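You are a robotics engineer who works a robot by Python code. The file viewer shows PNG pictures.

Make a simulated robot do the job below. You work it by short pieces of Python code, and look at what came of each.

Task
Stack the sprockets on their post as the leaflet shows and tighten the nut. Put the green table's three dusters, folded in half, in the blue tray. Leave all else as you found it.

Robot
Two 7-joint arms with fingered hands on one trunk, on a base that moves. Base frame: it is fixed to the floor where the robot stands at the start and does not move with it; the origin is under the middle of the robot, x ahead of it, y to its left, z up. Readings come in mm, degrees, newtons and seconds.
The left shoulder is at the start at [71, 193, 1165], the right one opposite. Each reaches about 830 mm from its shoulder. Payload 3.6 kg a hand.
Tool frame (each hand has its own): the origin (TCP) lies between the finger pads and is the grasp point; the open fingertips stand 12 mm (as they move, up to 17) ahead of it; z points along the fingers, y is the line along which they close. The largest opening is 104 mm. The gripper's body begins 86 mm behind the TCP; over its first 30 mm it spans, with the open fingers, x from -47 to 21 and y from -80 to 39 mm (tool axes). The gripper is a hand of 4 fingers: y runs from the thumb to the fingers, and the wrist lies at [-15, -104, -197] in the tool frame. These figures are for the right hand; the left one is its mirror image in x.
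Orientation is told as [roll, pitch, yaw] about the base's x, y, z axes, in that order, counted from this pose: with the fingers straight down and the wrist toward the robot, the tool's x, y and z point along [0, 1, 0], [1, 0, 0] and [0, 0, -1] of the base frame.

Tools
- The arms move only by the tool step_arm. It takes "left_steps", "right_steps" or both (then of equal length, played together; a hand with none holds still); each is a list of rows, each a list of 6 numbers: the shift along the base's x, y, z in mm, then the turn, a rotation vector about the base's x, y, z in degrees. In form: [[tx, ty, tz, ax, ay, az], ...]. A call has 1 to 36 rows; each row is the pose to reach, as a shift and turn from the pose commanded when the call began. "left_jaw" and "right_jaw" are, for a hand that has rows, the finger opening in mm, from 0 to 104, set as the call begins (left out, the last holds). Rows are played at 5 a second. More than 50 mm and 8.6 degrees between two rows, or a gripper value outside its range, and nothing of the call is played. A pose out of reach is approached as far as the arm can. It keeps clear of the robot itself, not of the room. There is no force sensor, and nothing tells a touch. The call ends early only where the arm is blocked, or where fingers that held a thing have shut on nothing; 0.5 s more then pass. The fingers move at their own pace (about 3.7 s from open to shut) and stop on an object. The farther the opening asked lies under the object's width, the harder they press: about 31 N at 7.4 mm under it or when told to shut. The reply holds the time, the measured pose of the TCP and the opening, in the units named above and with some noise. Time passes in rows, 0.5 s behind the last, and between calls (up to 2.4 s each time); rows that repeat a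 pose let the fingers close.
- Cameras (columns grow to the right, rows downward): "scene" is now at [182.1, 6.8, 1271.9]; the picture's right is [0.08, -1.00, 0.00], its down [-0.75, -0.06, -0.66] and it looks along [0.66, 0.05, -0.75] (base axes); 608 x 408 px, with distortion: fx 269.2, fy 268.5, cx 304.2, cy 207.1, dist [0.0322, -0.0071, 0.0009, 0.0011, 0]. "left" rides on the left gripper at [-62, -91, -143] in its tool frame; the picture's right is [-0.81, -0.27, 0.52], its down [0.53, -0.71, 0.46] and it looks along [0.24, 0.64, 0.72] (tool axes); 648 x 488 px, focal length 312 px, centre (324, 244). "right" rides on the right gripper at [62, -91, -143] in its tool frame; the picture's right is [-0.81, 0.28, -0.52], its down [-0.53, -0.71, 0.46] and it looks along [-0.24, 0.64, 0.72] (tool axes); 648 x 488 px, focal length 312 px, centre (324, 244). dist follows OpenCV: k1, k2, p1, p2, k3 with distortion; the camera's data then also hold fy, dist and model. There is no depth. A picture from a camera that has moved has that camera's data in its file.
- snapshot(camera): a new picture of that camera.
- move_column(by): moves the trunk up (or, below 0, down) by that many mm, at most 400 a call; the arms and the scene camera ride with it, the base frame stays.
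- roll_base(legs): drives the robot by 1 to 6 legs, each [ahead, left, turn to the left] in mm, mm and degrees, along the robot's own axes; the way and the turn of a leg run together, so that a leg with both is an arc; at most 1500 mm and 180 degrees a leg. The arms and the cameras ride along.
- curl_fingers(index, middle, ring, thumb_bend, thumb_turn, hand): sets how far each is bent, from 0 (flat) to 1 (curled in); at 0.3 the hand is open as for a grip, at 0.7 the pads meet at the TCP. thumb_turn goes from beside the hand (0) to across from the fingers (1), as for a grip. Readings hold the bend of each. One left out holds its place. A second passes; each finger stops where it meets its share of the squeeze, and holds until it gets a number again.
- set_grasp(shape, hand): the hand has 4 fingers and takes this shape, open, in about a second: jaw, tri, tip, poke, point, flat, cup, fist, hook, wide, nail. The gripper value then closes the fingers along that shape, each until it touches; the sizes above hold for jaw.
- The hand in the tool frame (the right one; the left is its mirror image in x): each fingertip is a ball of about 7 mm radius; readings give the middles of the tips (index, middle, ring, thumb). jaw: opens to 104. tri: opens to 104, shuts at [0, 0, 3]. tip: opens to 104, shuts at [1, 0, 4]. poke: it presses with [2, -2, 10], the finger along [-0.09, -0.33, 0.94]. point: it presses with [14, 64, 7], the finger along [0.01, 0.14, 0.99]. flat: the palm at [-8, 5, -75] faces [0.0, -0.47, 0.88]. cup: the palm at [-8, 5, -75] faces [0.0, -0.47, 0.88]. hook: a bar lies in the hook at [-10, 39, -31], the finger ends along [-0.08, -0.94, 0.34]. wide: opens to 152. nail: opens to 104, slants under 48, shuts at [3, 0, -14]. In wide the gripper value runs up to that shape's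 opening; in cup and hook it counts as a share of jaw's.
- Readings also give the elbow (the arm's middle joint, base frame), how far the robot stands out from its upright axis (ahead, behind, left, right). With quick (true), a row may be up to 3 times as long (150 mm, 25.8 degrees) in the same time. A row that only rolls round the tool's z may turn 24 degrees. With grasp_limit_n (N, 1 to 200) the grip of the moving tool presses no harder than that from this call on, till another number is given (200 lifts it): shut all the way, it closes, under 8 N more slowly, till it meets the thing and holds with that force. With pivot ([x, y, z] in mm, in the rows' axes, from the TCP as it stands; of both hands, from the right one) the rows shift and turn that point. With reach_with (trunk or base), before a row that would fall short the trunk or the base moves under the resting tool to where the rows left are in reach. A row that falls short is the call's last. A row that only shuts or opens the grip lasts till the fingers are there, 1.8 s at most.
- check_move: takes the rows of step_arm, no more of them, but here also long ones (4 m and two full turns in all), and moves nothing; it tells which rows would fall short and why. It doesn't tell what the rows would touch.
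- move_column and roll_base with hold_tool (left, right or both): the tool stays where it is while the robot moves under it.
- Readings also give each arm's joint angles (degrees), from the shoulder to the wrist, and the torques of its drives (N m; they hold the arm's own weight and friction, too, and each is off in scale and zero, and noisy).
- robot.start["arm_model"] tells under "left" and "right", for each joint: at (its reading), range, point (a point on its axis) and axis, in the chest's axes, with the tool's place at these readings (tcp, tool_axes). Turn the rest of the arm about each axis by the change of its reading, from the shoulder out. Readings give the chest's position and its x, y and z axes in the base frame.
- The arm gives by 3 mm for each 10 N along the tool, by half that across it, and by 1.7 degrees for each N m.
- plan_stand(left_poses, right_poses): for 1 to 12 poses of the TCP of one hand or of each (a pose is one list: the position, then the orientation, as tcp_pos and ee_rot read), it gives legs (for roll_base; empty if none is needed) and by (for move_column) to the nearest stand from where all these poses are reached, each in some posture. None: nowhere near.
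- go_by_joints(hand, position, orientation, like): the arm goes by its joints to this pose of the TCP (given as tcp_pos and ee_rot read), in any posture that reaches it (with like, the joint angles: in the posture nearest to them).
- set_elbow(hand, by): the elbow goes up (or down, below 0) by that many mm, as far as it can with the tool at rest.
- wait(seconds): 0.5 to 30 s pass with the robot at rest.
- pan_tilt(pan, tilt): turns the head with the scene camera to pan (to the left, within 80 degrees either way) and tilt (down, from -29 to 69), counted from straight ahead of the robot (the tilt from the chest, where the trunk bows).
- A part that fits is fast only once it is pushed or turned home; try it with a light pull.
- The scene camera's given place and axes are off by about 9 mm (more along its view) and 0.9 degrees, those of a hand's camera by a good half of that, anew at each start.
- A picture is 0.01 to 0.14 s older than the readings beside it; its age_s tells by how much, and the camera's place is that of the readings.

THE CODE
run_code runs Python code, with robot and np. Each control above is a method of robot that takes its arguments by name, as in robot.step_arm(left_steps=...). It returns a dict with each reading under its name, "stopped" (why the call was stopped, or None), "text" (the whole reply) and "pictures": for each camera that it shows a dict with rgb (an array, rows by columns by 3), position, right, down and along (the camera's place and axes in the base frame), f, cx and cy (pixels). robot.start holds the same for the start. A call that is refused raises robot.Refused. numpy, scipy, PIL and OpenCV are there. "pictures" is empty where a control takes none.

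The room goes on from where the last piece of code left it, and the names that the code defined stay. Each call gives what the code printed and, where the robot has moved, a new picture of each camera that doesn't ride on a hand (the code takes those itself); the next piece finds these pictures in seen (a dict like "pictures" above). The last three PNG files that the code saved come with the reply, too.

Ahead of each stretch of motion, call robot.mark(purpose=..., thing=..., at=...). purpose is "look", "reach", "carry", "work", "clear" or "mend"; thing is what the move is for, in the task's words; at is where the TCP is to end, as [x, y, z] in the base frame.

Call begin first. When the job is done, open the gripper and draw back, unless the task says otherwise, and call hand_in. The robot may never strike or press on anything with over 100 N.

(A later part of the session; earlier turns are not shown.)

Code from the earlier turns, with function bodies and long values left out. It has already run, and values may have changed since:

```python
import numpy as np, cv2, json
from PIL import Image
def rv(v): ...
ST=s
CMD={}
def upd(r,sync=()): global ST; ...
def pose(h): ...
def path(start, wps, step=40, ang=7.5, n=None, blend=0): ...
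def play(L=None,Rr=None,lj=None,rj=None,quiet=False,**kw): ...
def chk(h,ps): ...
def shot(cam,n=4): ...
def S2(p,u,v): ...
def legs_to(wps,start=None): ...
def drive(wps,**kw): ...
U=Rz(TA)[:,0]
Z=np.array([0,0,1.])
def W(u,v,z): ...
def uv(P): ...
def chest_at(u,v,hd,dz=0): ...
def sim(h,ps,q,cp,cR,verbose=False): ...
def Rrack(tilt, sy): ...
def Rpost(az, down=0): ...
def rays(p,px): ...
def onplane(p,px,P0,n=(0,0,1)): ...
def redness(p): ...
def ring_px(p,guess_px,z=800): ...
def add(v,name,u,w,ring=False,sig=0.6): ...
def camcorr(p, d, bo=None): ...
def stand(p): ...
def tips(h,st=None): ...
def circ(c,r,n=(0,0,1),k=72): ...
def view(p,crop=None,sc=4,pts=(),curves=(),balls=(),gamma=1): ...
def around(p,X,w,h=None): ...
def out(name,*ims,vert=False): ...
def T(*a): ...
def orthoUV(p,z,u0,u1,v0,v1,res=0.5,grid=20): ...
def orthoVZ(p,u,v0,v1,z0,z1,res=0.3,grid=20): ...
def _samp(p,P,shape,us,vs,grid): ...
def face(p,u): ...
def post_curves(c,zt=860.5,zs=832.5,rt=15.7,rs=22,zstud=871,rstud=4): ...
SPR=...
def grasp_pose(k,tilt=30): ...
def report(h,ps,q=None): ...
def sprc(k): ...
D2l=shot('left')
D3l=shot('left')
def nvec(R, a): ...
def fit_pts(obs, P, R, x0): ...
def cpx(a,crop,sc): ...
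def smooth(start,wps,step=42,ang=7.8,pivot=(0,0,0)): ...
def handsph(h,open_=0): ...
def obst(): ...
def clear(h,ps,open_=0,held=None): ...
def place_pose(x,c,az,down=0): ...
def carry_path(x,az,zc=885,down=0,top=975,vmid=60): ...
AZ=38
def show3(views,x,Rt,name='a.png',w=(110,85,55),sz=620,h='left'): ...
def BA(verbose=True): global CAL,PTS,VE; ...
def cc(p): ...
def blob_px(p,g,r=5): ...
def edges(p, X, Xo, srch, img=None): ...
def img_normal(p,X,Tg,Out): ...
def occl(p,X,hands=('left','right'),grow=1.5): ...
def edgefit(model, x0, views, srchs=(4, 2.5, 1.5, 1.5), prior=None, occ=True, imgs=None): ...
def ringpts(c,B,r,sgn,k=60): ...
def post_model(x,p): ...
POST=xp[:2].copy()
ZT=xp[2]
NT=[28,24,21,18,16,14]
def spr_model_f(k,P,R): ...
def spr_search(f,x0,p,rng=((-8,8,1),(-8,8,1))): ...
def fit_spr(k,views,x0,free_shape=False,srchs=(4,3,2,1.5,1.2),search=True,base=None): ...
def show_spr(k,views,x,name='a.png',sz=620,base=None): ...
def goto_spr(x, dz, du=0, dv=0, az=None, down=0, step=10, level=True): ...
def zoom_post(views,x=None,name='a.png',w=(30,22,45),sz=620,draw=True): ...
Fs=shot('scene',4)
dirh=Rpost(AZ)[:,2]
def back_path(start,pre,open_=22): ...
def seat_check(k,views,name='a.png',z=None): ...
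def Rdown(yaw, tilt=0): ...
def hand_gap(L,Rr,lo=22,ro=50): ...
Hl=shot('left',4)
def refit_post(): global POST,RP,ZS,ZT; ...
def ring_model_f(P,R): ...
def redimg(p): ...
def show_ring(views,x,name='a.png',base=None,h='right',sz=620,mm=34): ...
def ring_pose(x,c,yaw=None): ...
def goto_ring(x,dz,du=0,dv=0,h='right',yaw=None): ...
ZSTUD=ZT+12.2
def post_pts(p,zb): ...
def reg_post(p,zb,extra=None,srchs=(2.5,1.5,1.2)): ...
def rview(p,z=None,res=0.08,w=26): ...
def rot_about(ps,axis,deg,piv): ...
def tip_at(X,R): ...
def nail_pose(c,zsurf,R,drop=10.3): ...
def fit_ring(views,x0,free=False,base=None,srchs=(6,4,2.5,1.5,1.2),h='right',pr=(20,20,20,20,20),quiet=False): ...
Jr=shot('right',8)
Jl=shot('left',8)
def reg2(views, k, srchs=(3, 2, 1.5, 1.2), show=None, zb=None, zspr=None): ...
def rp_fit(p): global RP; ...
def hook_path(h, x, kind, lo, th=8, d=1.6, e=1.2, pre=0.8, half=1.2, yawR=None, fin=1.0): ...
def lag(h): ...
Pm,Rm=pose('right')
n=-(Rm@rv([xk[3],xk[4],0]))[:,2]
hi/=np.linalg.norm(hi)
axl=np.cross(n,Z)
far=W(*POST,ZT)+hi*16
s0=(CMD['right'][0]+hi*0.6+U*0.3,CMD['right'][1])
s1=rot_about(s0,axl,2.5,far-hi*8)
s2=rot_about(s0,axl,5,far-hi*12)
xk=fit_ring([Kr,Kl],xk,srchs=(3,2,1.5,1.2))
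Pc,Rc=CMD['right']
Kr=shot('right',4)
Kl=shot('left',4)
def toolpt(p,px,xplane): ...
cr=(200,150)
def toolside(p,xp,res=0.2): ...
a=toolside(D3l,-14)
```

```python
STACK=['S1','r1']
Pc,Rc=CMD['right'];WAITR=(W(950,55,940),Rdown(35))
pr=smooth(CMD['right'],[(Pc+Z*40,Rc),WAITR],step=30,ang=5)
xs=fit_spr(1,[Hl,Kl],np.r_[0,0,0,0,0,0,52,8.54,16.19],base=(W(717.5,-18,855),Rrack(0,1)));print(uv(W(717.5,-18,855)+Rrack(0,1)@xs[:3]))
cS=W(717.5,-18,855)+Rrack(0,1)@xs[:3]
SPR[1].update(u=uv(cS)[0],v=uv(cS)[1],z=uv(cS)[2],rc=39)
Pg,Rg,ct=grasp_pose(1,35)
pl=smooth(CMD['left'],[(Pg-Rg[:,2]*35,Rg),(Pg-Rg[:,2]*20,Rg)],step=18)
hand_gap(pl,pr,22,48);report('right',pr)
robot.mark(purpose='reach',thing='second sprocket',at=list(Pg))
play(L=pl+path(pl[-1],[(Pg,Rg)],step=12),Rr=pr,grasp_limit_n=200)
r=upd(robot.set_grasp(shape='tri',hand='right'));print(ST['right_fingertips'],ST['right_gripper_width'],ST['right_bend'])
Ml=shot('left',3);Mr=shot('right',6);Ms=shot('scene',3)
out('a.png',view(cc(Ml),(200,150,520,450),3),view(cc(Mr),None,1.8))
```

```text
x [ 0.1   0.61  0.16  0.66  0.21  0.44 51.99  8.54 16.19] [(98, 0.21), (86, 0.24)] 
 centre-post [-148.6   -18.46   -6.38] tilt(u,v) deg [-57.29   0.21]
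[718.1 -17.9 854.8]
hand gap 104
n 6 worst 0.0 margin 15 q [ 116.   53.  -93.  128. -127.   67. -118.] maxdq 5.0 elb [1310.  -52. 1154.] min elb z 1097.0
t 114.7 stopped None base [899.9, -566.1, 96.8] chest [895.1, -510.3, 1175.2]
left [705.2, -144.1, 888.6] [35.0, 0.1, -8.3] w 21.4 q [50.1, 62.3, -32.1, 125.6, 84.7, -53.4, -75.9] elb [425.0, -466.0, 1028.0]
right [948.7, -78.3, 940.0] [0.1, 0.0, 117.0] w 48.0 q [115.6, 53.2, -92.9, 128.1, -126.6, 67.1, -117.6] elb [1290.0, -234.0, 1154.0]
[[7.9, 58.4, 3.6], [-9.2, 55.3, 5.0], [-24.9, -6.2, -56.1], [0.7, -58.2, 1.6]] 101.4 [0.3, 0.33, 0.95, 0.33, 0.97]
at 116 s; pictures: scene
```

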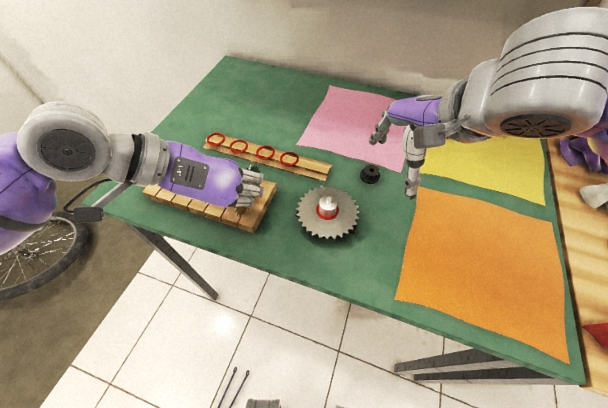

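```python
_out=out
def out(name,*ims,vert=False):
    im=_out(None,*ims,vert=vert)
    if name:
        I=Image.fromarray(im);m=max(I.size)
        if m>1990: I=I.resize((int(I.width*1990/m),int(I.height*1990/m)),Image.LANCZOS)
        I.save(name)
    return im
play(L=[(Pg,Rg)],lj=0,grasp_limit_n=200,quiet=True);print(ST['left_fingertips'])
robot.mark(purpose='carry',thing='second sprocket',at=list(W(*POST,862)-Rpost(38)@ct))
play(L=path(CMD['left'],[(Pg+Z*12,Rg,12),(Pg+Z*48,Rg,18)]));print(ST['left_fingertips'])
INRACK=[2,3,4,5]
Ml=shot('left',4);Ms=shot('scene',4)
def fit_spr_multi(k,views,x0,axs=(-6,0,6,12),azs=(-14,-7,0,7),base=None):
    P,R=base or pose('left');f=spr_model_f(k,P,R);f.N=NT[k];p=cc(views[0]);best=None
    for a in axs:
        for b in azs:
            x=np.array(x0,float);x[3]=a;x[4]=b;x[:3]=np.array([0,-1.5,3])+rv([a,0,b])@(np.array(x0[:3])-[0,0,3])
            s_=spr_search(f,x,p,((-4,4.1,2),(-4,4.1,2)))
            if best is None or s_[0]>best[0]: best=(s_[0],x)
    return fit_spr(k,views,best[1],base=base)
XH=fit_spr_multi(1,[Ml],np.r_[ct,0,0,0,52,8.54,16.19])
show_spr(1,[Ml,Ms],XH,sz=800)
out('r.png',view(cc(Mr),None,1.8))
```

```text
[[-7.4, 4.2, 2.6], [10.1, 5.3, 2.7], [27.7, 5.2, 1.4], [-0.1, -6.2, 3.1]]
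t 118.1 stopped None base [899.9, -566.1, 96.8] chest [895.0, -510.2, 1175.2]
left [705.0, -144.4, 936.6] [34.9, 0.1, -8.3] w 0.0 q [55.7, 63.5, -29.4, 128.5, 88.4, -58.4, -70.9] elb [420.0, -456.0, 1043.0]
[[-4.7, 7.5, 4.1], [9.0, 4.2, 2.4], [27.0, 0.9, -0.2], [-2.7, -4.2, 1.6]]
x [  2.34  -2.27  42.78   4.6  -14.51  11.93  52.     8.54  16.19] [(83, 0.12)] 
 centre-post [-150.66  -19.04   41.64] tilt(u,v) deg [-55.37 -14.08]
at 119 s; pictures: scene, a.png, r.png
```

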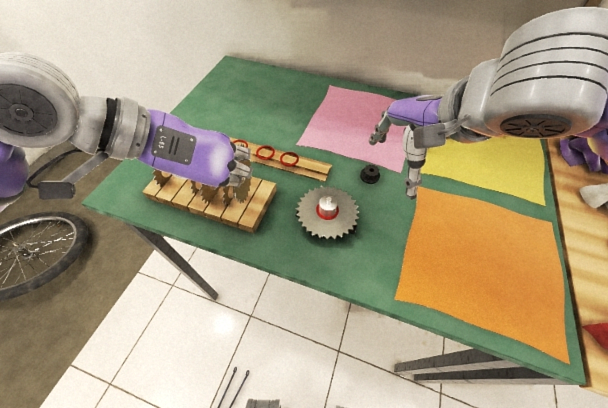

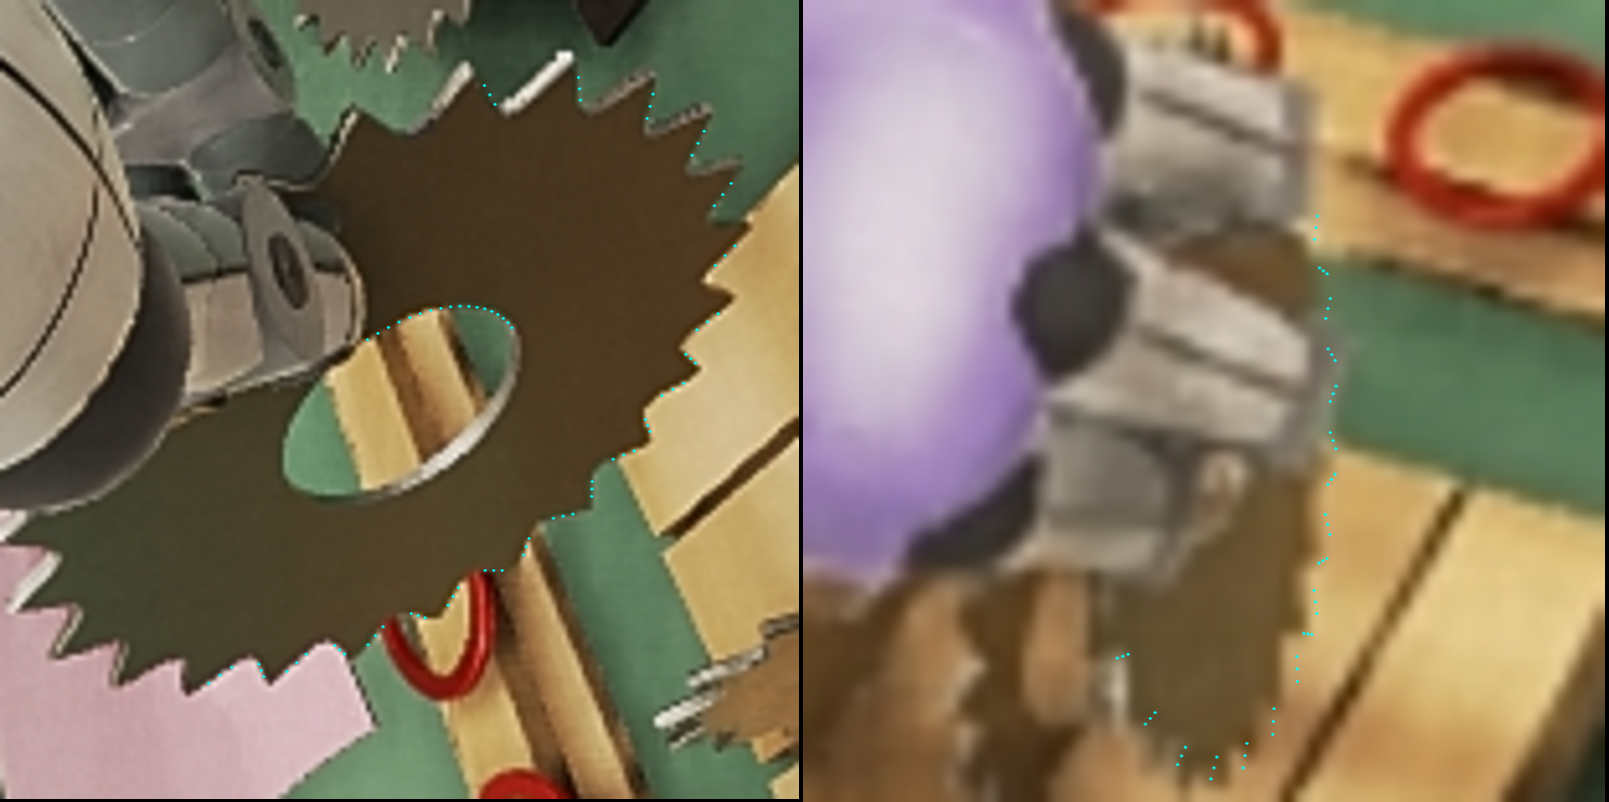

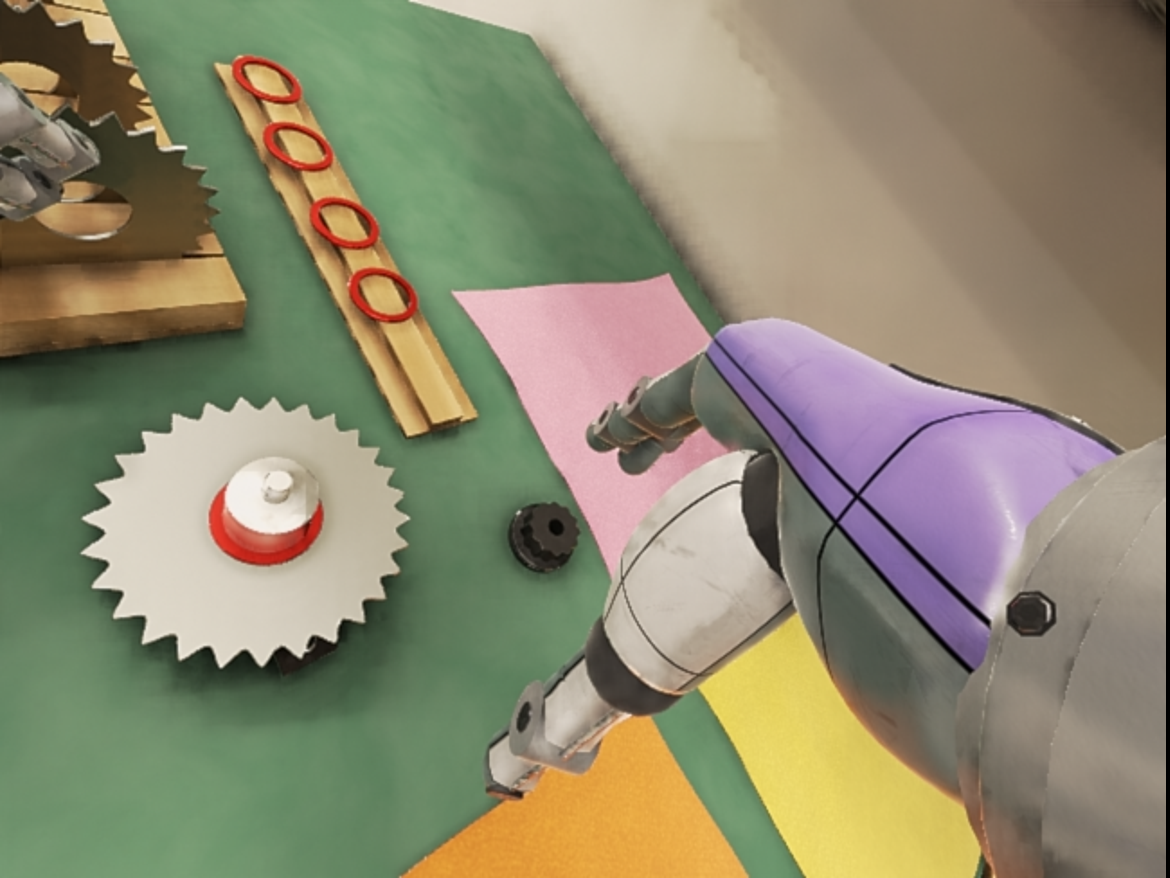

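```python
def disc_gap(ps,x,rr):
    P2,R2=CMD['right'];b=handsph('right',ST['right_gripper_width']);C=b[:,:3]@R2.T+P2;m=999
    for P,R in ps:
        D=circ(P+R@x[:3],rr,nvec(R,x[3:5]),40);m=min(m,(np.linalg.norm(D[:,None]-C[None],axis=2)-b[:,3]).min())
    print('disc-right hand %.0f'%m)
pc=carry_path(XH,AZ,zc=884,top=965);q=report('left',pc);clear('left',pc,0,(XH,52));disc_gap(pc,XH,52);hand_gap(pc,[CMD['right']],0,101);chk('left',pc)
qM=cc(Mr)
def pm1(x,p):
    X,Tg,O=ringpts(W(x[0],x[1],ZT),np.eye(3),x[2],1,90);return X,Tg,O,np.ones(90,bool)
xp1,info=edgefit(pm1,[*POST,15.9],[qM],(2,1.5,1.2),occ=False)
with np.printoptions(precision=2):print(xp1-[*POST,0],info)
reg2([Mr,Ms],0)
out('a.png',view(cc(Mr),around(cc(Mr),W(*POST,ZT),35),14,curves=[circ(W(*POST,ZT),15.9,k=40),circ(W(*POST,ZSTUD),3.6,k=12)]))
```

```text
n 18 worst 0.0 margin 4 q [  63.   54.  -73.  139.   13.  -56. -151.] maxdq 8.0 elb [ 507. -353. 1001.] min elb z 1001.0
clear hand-rack 49 hand-table 44 hand-post 22 | disc-rack 37 disc-post 44
disc-right hand 30
hand gap 96
every row is in reach
left fingertips at the last pose, as now bent (base frame): [[824.0, -141.0, 880.0], [833.0, -152.0, 880.0], [843.0, -168.0, 878.0], [827.0, -146.0, 890.0]]
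[ 0.64 -0.4  16.  ] [(89, 0.2)]
right shift [-0.27  0.81] teeth 116 0.12 post 39 0.40
scene shift [-0.29  0.25] teeth 101 0.13 post 54 0.28
sprocket [0.31 0.06 9.84]
at 121 s; pictures: scene, a.png
```

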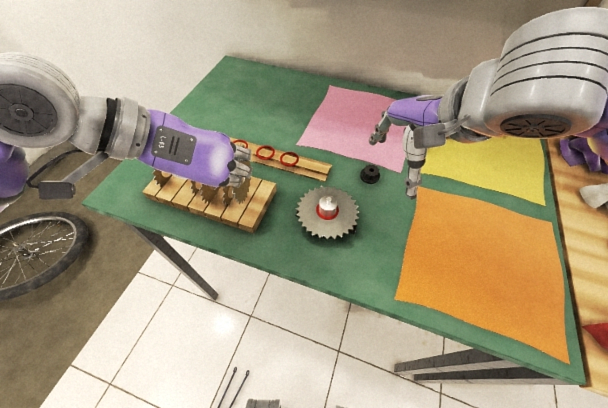

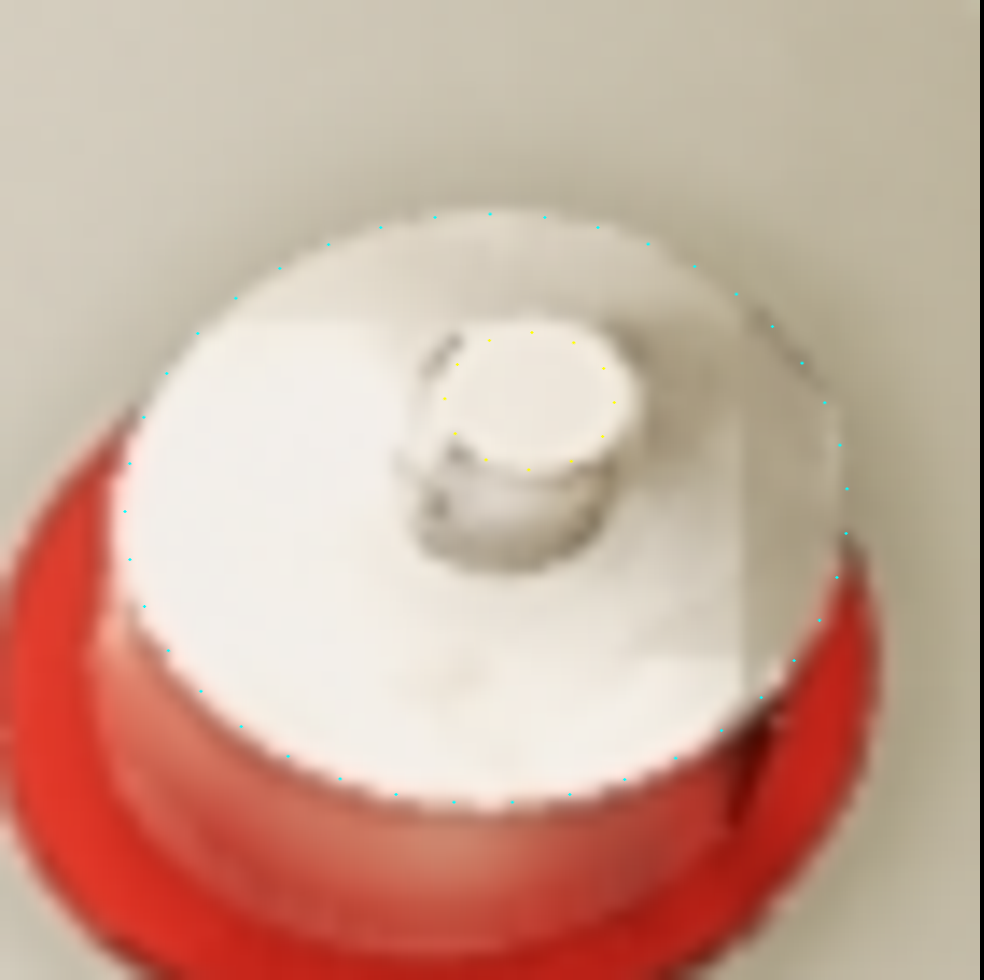

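```python
play(L=pc);print(ST['left_fingertips'])
def shots3(n=5):
    a=shot('right',n);b=shot('scene',n);c=shot('left',n);a['ve']=Mr['ve'];b['ve']=Ms['ve'];return a,b,c
Nr,Ns,Nl=shots3()
XS=fit_spr(1,[Nr,Ns],XH);fit_spr(1,[Nr],XS,search=False);fit_spr(1,[Nl],XS,search=False)
show_spr(1,[Nr,Ns,Nl],XS)
```

```text
t 126.6 stopped None base [899.9, -566.1, 96.8] chest [894.9, -510.3, 1175.2]
left [825.9, -148.4, 886.0] [-71.6, 74.6, 152.2] w 0.0 q [63.6, 54.1, -73.2, 139.1, 13.6, -55.7, -151.2] elb [452.0, -419.0, 1003.0]
[[-5.2, 5.8, 4.1], [10.3, 3.7, 3.8], [27.1, 2.1, 0.6], [-1.0, -5.2, 1.9]]
x [  3.58  -1.25  41.13   2.82 -10.57  10.03  51.97   8.56  16.19] [(128, 0.08), (113, 0.11)] 
 centre-post [-0.18 -2.38 21.63] tilt(u,v) deg [ 4.43 -0.89]
x [  3.57  -1.05  41.13   2.83 -10.43  10.04  51.98   8.56  16.19] [(128, 0.08)] 
 centre-post [-0.24 -2.36 21.45] tilt(u,v) deg [ 4.54 -1.  ]
x [  2.07  -0.98  41.88   2.9  -10.68   9.89  51.97   8.56  16.19] [(79, 0.12)] 
 centre-post [-0.94 -0.85 21.7 ] tilt(u,v) deg [ 4.3  -0.89]
at 128 s; pictures: scene, a.png
```

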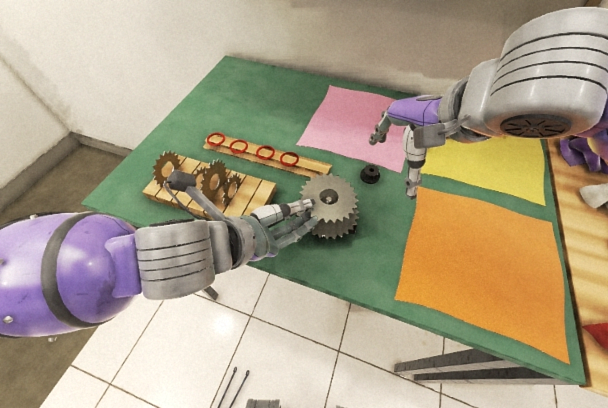

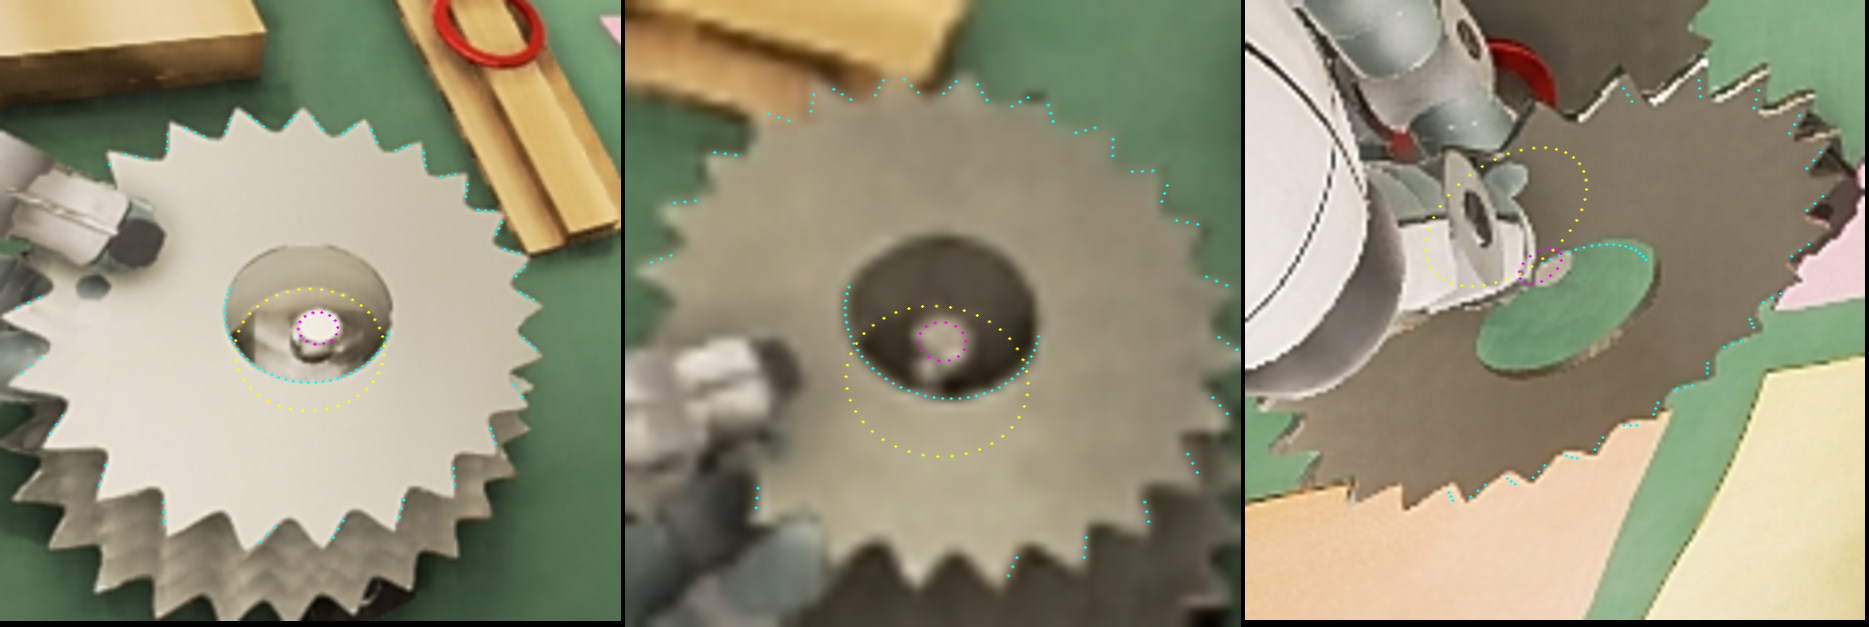

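```python
play(L=path(CMD['left'],[goto_spr(XS,13,down=2),goto_spr(XS,3.6,down=3)],step=12));lag('left');print(ST['left_fingertips'])
Nr,Ns,Nl=shots3(6)
XS=fit_spr(1,[Nr,Ns],XS,search=False);fit_spr(1,[Nr],XS,search=False);fit_spr(1,[Nl],XS,search=False)
zoom_post([Nr,Ns,Nl],w=(35,16,70),draw=False);
```

```text
t 130.3 stopped None base [899.9, -566.1, 96.8] chest [895.0, -510.3, 1175.2]
left [826.2, -145.7, 868.4] [-62.7, 78.4, 161.0] w 0.0 q [63.2, 54.1, -73.5, 135.8, 16.8, -51.5, -150.7] elb [451.9, -420.0, 1002.0]
lag uvz [-0.2 -0.1  0.2]
[[-5.2, 5.8, 4.1], [12.0, 3.0, 3.6], [27.1, 2.1, 0.6], [-1.0, -5.2, 1.9]]
x [  3.83  -0.52  40.98   2.72 -10.25   9.95  52.01   8.55  16.19] [(121, 0.12), (111, 0.19)] 
 centre-post [-0.21 -0.01  3.23] tilt(u,v) deg [1.65 1.99]
x [  3.86  -0.82  40.97   2.61 -10.43   9.97  52.     8.56  16.2 ] [(121, 0.11)] 
 centre-post [-0.13 -0.05  3.52] tilt(u,v) deg [1.57 2.19]
x [  2.9   -0.1   43.19   3.13 -10.49  10.13  52.01   8.55  16.2 ] [(70, 0.13)] 
 centre-post [0.34 2.32 2.77] tilt(u,v) deg [1.21 1.82]
at 131 s; pictures: scene, a.png
```

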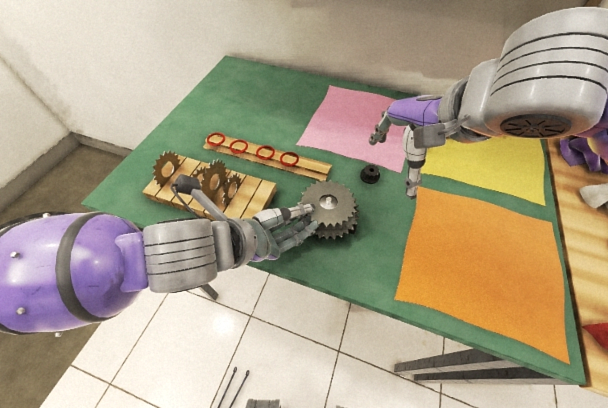

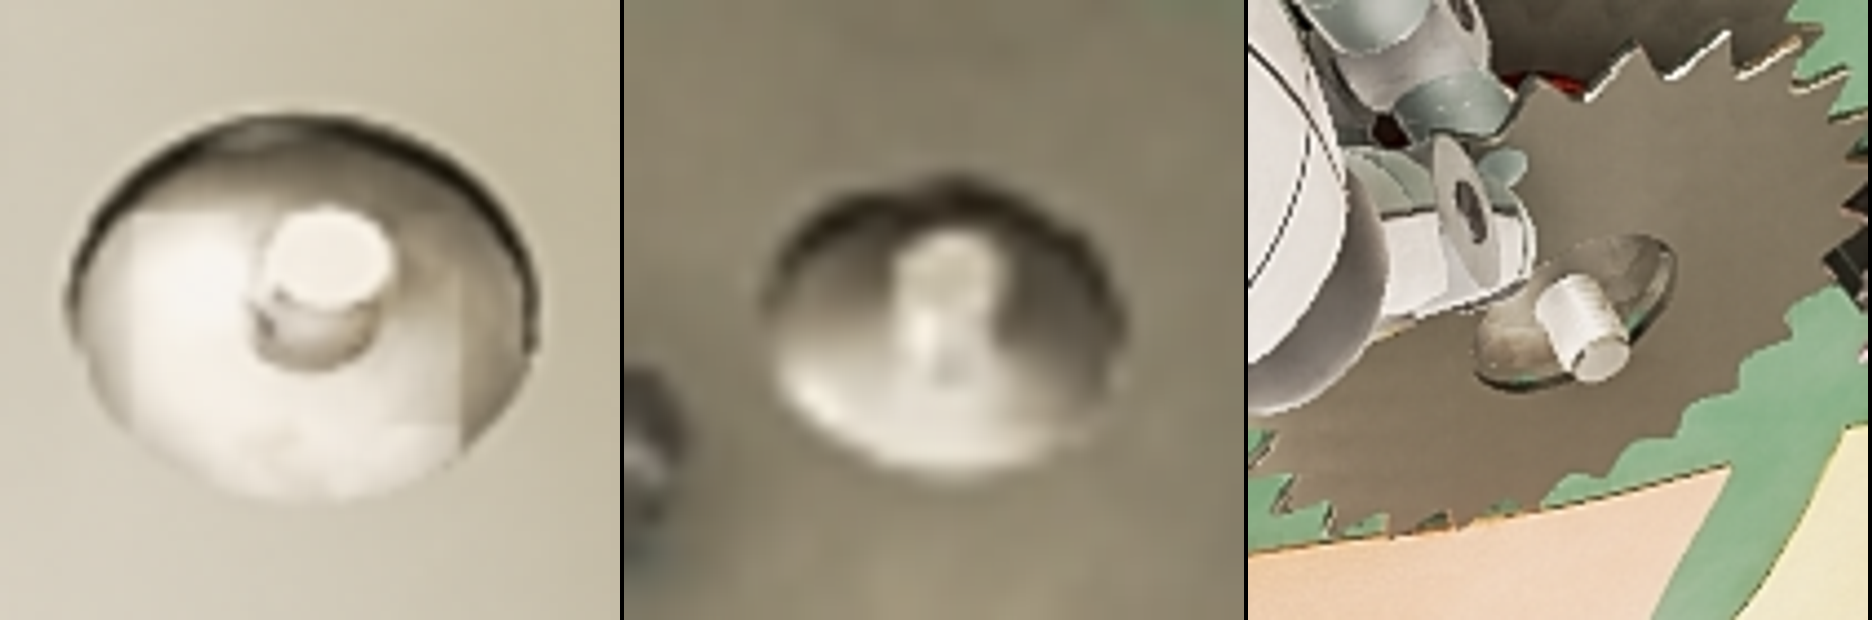

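```python
Pc,Rc=CMD['left'];d=W(0.2,0.05,0)
play(L=[(Pc+d+dirh*0.2-Z*1.8,Rc),(Pc+d-Z*3,Rc),(Pc+d-Z*4.3,Rc),(Pc+d-Z*5.5,Rc)]);lag('left');print(ST['left_fingertips'])
Nr,Ns,Nl=shots3(6)
X2=fit_spr(1,[Nr,Ns],XS,search=False);fit_spr(1,[Nl],XS,search=False)
zoom_post([Nr,Ns,Nl],w=(35,16,50),draw=False);
```

```text
t 135.0 stopped None base [899.9, -566.1, 96.8] chest [895.0, -510.2, 1175.2]
left [825.9, -145.2, 863.2] [-62.3, 78.3, 161.4] w 0.0 q [62.8, 53.9, -73.7, 135.1, 16.1, -51.0, -150.7] elb [453.0, -421.0, 1000.0]
lag uvz [-0.8  0.3  0.5]
[[-5.0, 4.9, 2.9], [9.5, 5.3, 4.6], [27.7, 3.5, -0.5], [0.8, -5.7, 3.2]]
x [ 4.88  1.48 40.87 -1.39 -5.22  8.83 51.99  8.57 15.18] [(129, 0.2), (103, 0.36)] 
 centre-post [-0.25 -0.22 -4.2 ] tilt(u,v) deg [8.22 2.17]
x [ 3.79  0.5  40.84 -2.01 -5.13  8.89 52.01  8.55 16.19] [(70, 0.19)] 
 centre-post [-0.91  0.4  -3.04] tilt(u,v) deg [8.67 2.6 ]
at 136 s; pictures: scene, a.png
```

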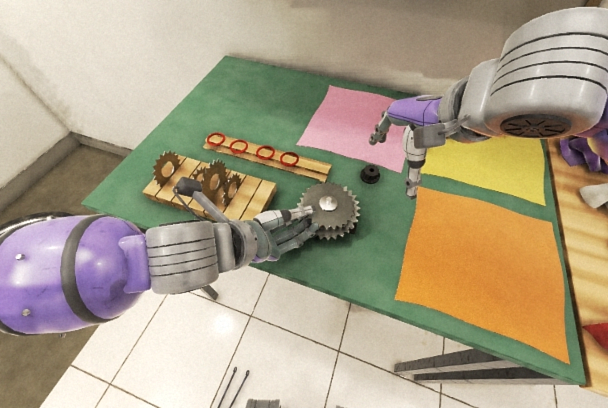

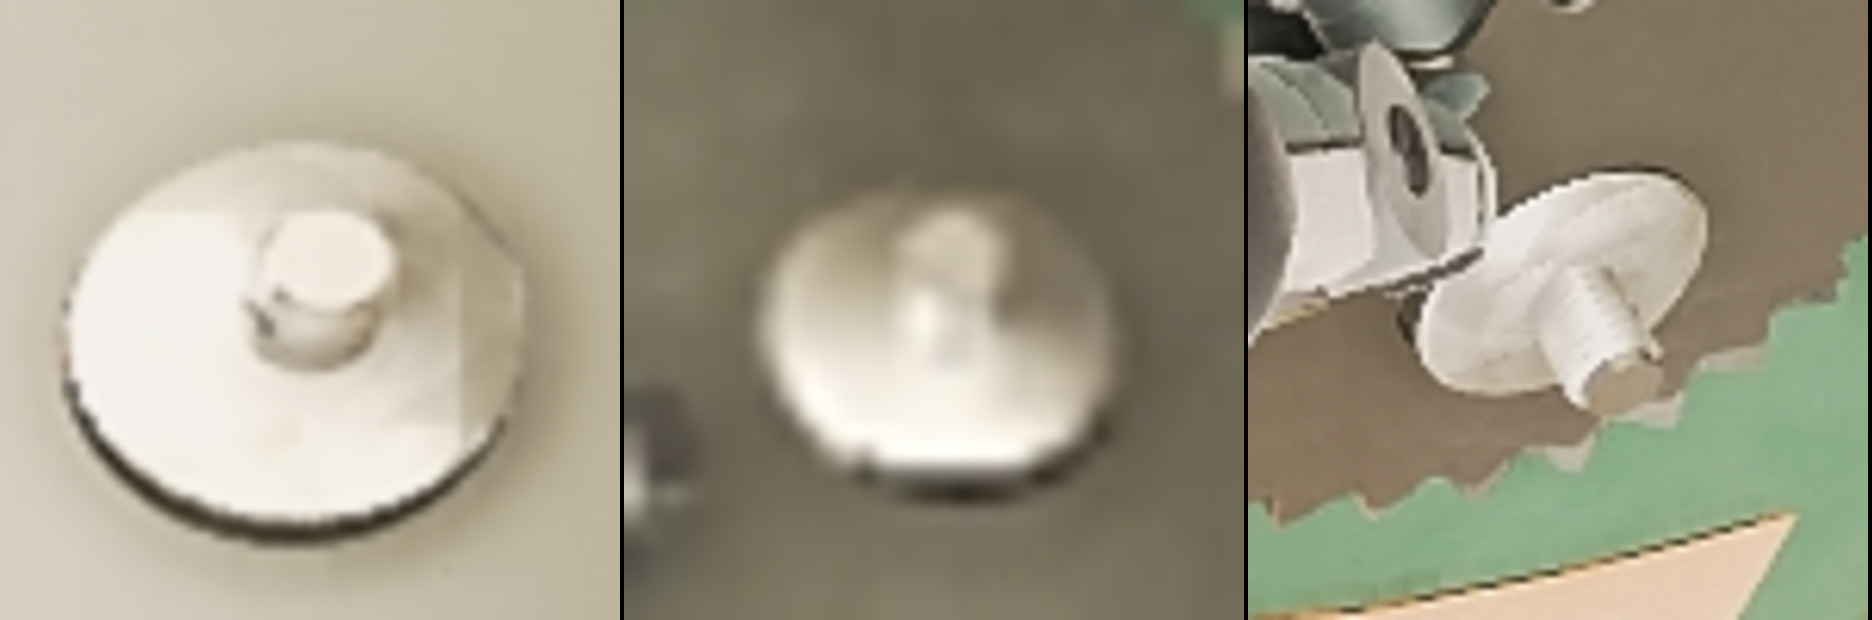

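```python
Pc,Rc=CMD['left'];p_out=(Pc+Z*1-dirh*42,Rc)
robot.mark(purpose='clear',thing='second sprocket',at=list(p_out[0]))
play(L=[(Pc,Rc),(Pc+Z*0.5,Rc),(Pc+Z*1-dirh*3,Rc)]+path((Pc+Z*1-dirh*3,Rc),[p_out],step=10),lj=13);lag('left')
Nr,Ns,Nl=shots3(4)
seat_check(1,[Nr,Ns,Nl]);
```

```text
t 138.8 stopped None base [899.9, -566.1, 96.8] chest [895.0, -510.4, 1175.2]
left [796.1, -175.1, 864.2] [-61.6, 78.0, 162.4] w 12.9 q [58.9, 62.5, -73.5, 140.1, 12.9, -47.1, -148.8] elb [429.0, -454.0, 1024.0]
lag uvz [-0.2 -0.3  0.5]
x [ 0.19 -0.2   0.17  0.03  0.23  0.71 51.77  8.54 16.52] [(129, 0.12), (118, 0.15), (69, 0.55)] 
 centre-post [  0.19   0.17 -20.73] tilt(u,v) deg [ 0.23 -0.03]
seat dz expected -20.9
at 140 s; pictures: scene, a.png
```

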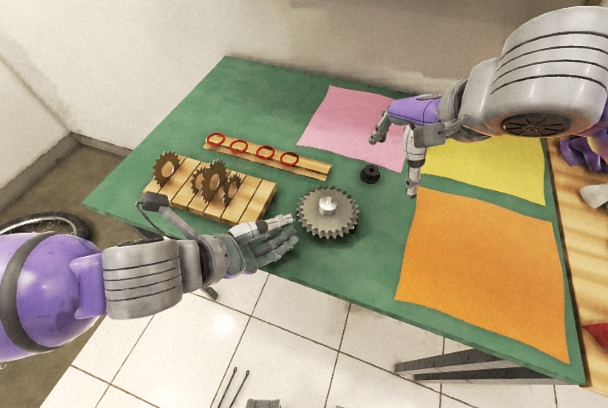

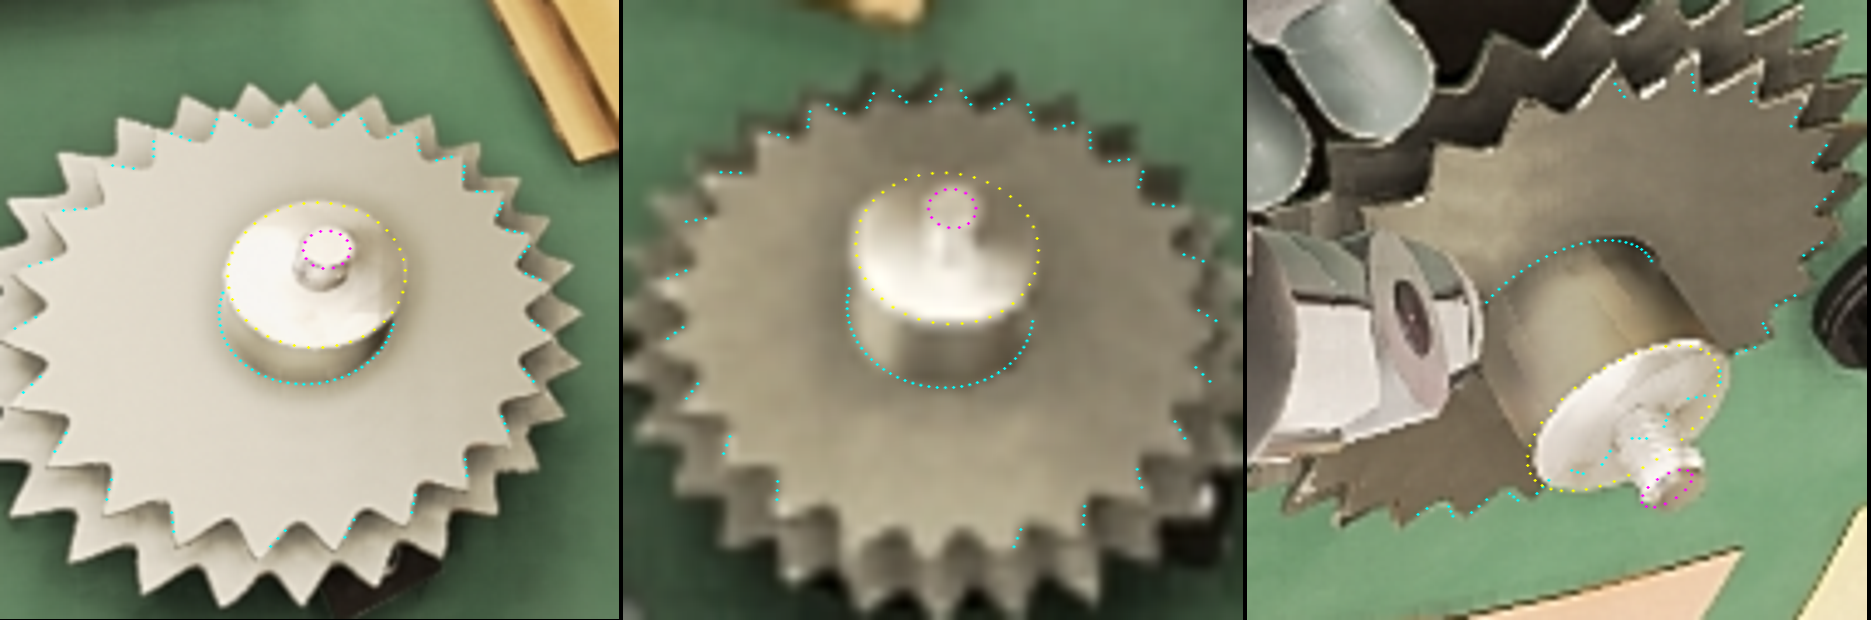

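```python
PITCH=5.2;STACK+=['S2']
def wait_pose(k):
    Pg,Rg,ct=grasp_pose(k,35);return (Pg-Rg[:,2]*50,Rg)
SPR[2]['rc']=30
pre=wait_pose(2);pb=back_path(CMD['left'],pre);report('left',pb);clear('left',pb,22)
Rd=Rdown(24);MIDT=np.array([-0.3,0.0,3.5+1.5]);c=PTS['ring3'];Pgr=c-Rd@MIDT
pr=smooth(CMD['right'],[(W(850,120,930),Rdown(28)),(Pgr+Z*60,Rd),(Pgr+Z*28,Rd)],step=16,ang=4);report('right',pr);hand_gap(pb,pr,22,60);print(len(pb),len(pr))
robot.mark(purpose='reach',thing='second spacer (right hand), third sprocket (left hand)',at=list(Pgr))
play(L=pb,Rr=pr,lj=22,rj=56);print(ST['right_fingertips'])
Or=shot('right',4);Ol=shot('left',4)
xx=fit_ring([Or],[0,0,0,0,0],base=(c,Rdown(0)),pr=(5,5,.05,1,1),srchs=(3,2,1.5,1.2))
out('a.png',view(cc(Or),(150,150,480,450),3,balls=tips('right')),view(cc(Ol),(180,80,580,450),2.4,curves=sprc(2)))
```

```text
n 17 worst 0.0 margin 2 q [ 63.  83. -48. 122. 112. -43. -96.] maxdq 8.0 elb [ 457. -442. 1128.] min elb z 1031.0
clear hand-rack 32 hand-table 50 hand-post 48 | disc-rack 999 disc-post 999
n 18 worst 0.0 margin 19 q [ 107.    9.  -97.   81. -136.   66. -105.] maxdq 3.0 elb [1083.  -14. 1099.] min elb z 1099.0
hand gap 51
17 18
t 143.6 stopped None base [899.9, -566.1, 96.8] chest [895.1, -510.0, 1174.3]
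left [628.7, -156.6, 915.6] [34.9, 0.2, -7.9] w 20.3 q [62.5, 82.9, -46.4, 122.1, 111.9, -43.3, -95.7] elb [391.0, -502.0, 1127.0]
right [753.9, 11.0, 846.3] [-0.1, 0.2, 106.2] w 55.4 q [107.2, 9.3, -97.0, 80.6, -135.5, 66.0, -105.6] elb [1070.0, -164.0, 1101.0]
[[8.8, 35.3, 3.3], [-9.3, 34.8, 4.5], [-25.6, -6.7, -54.5], [0.1, -36.3, 3.1]]
x [-0.47 -0.41 -0.    0.11 -0.26 20.75 16.14  2.41  0.42] [(136, 0.28)] 
 centre-post [-120.73  115.33  -47.7 ] tilt(u,v) [-0.26  0.11]
at 144 s; pictures: scene, a.png
```

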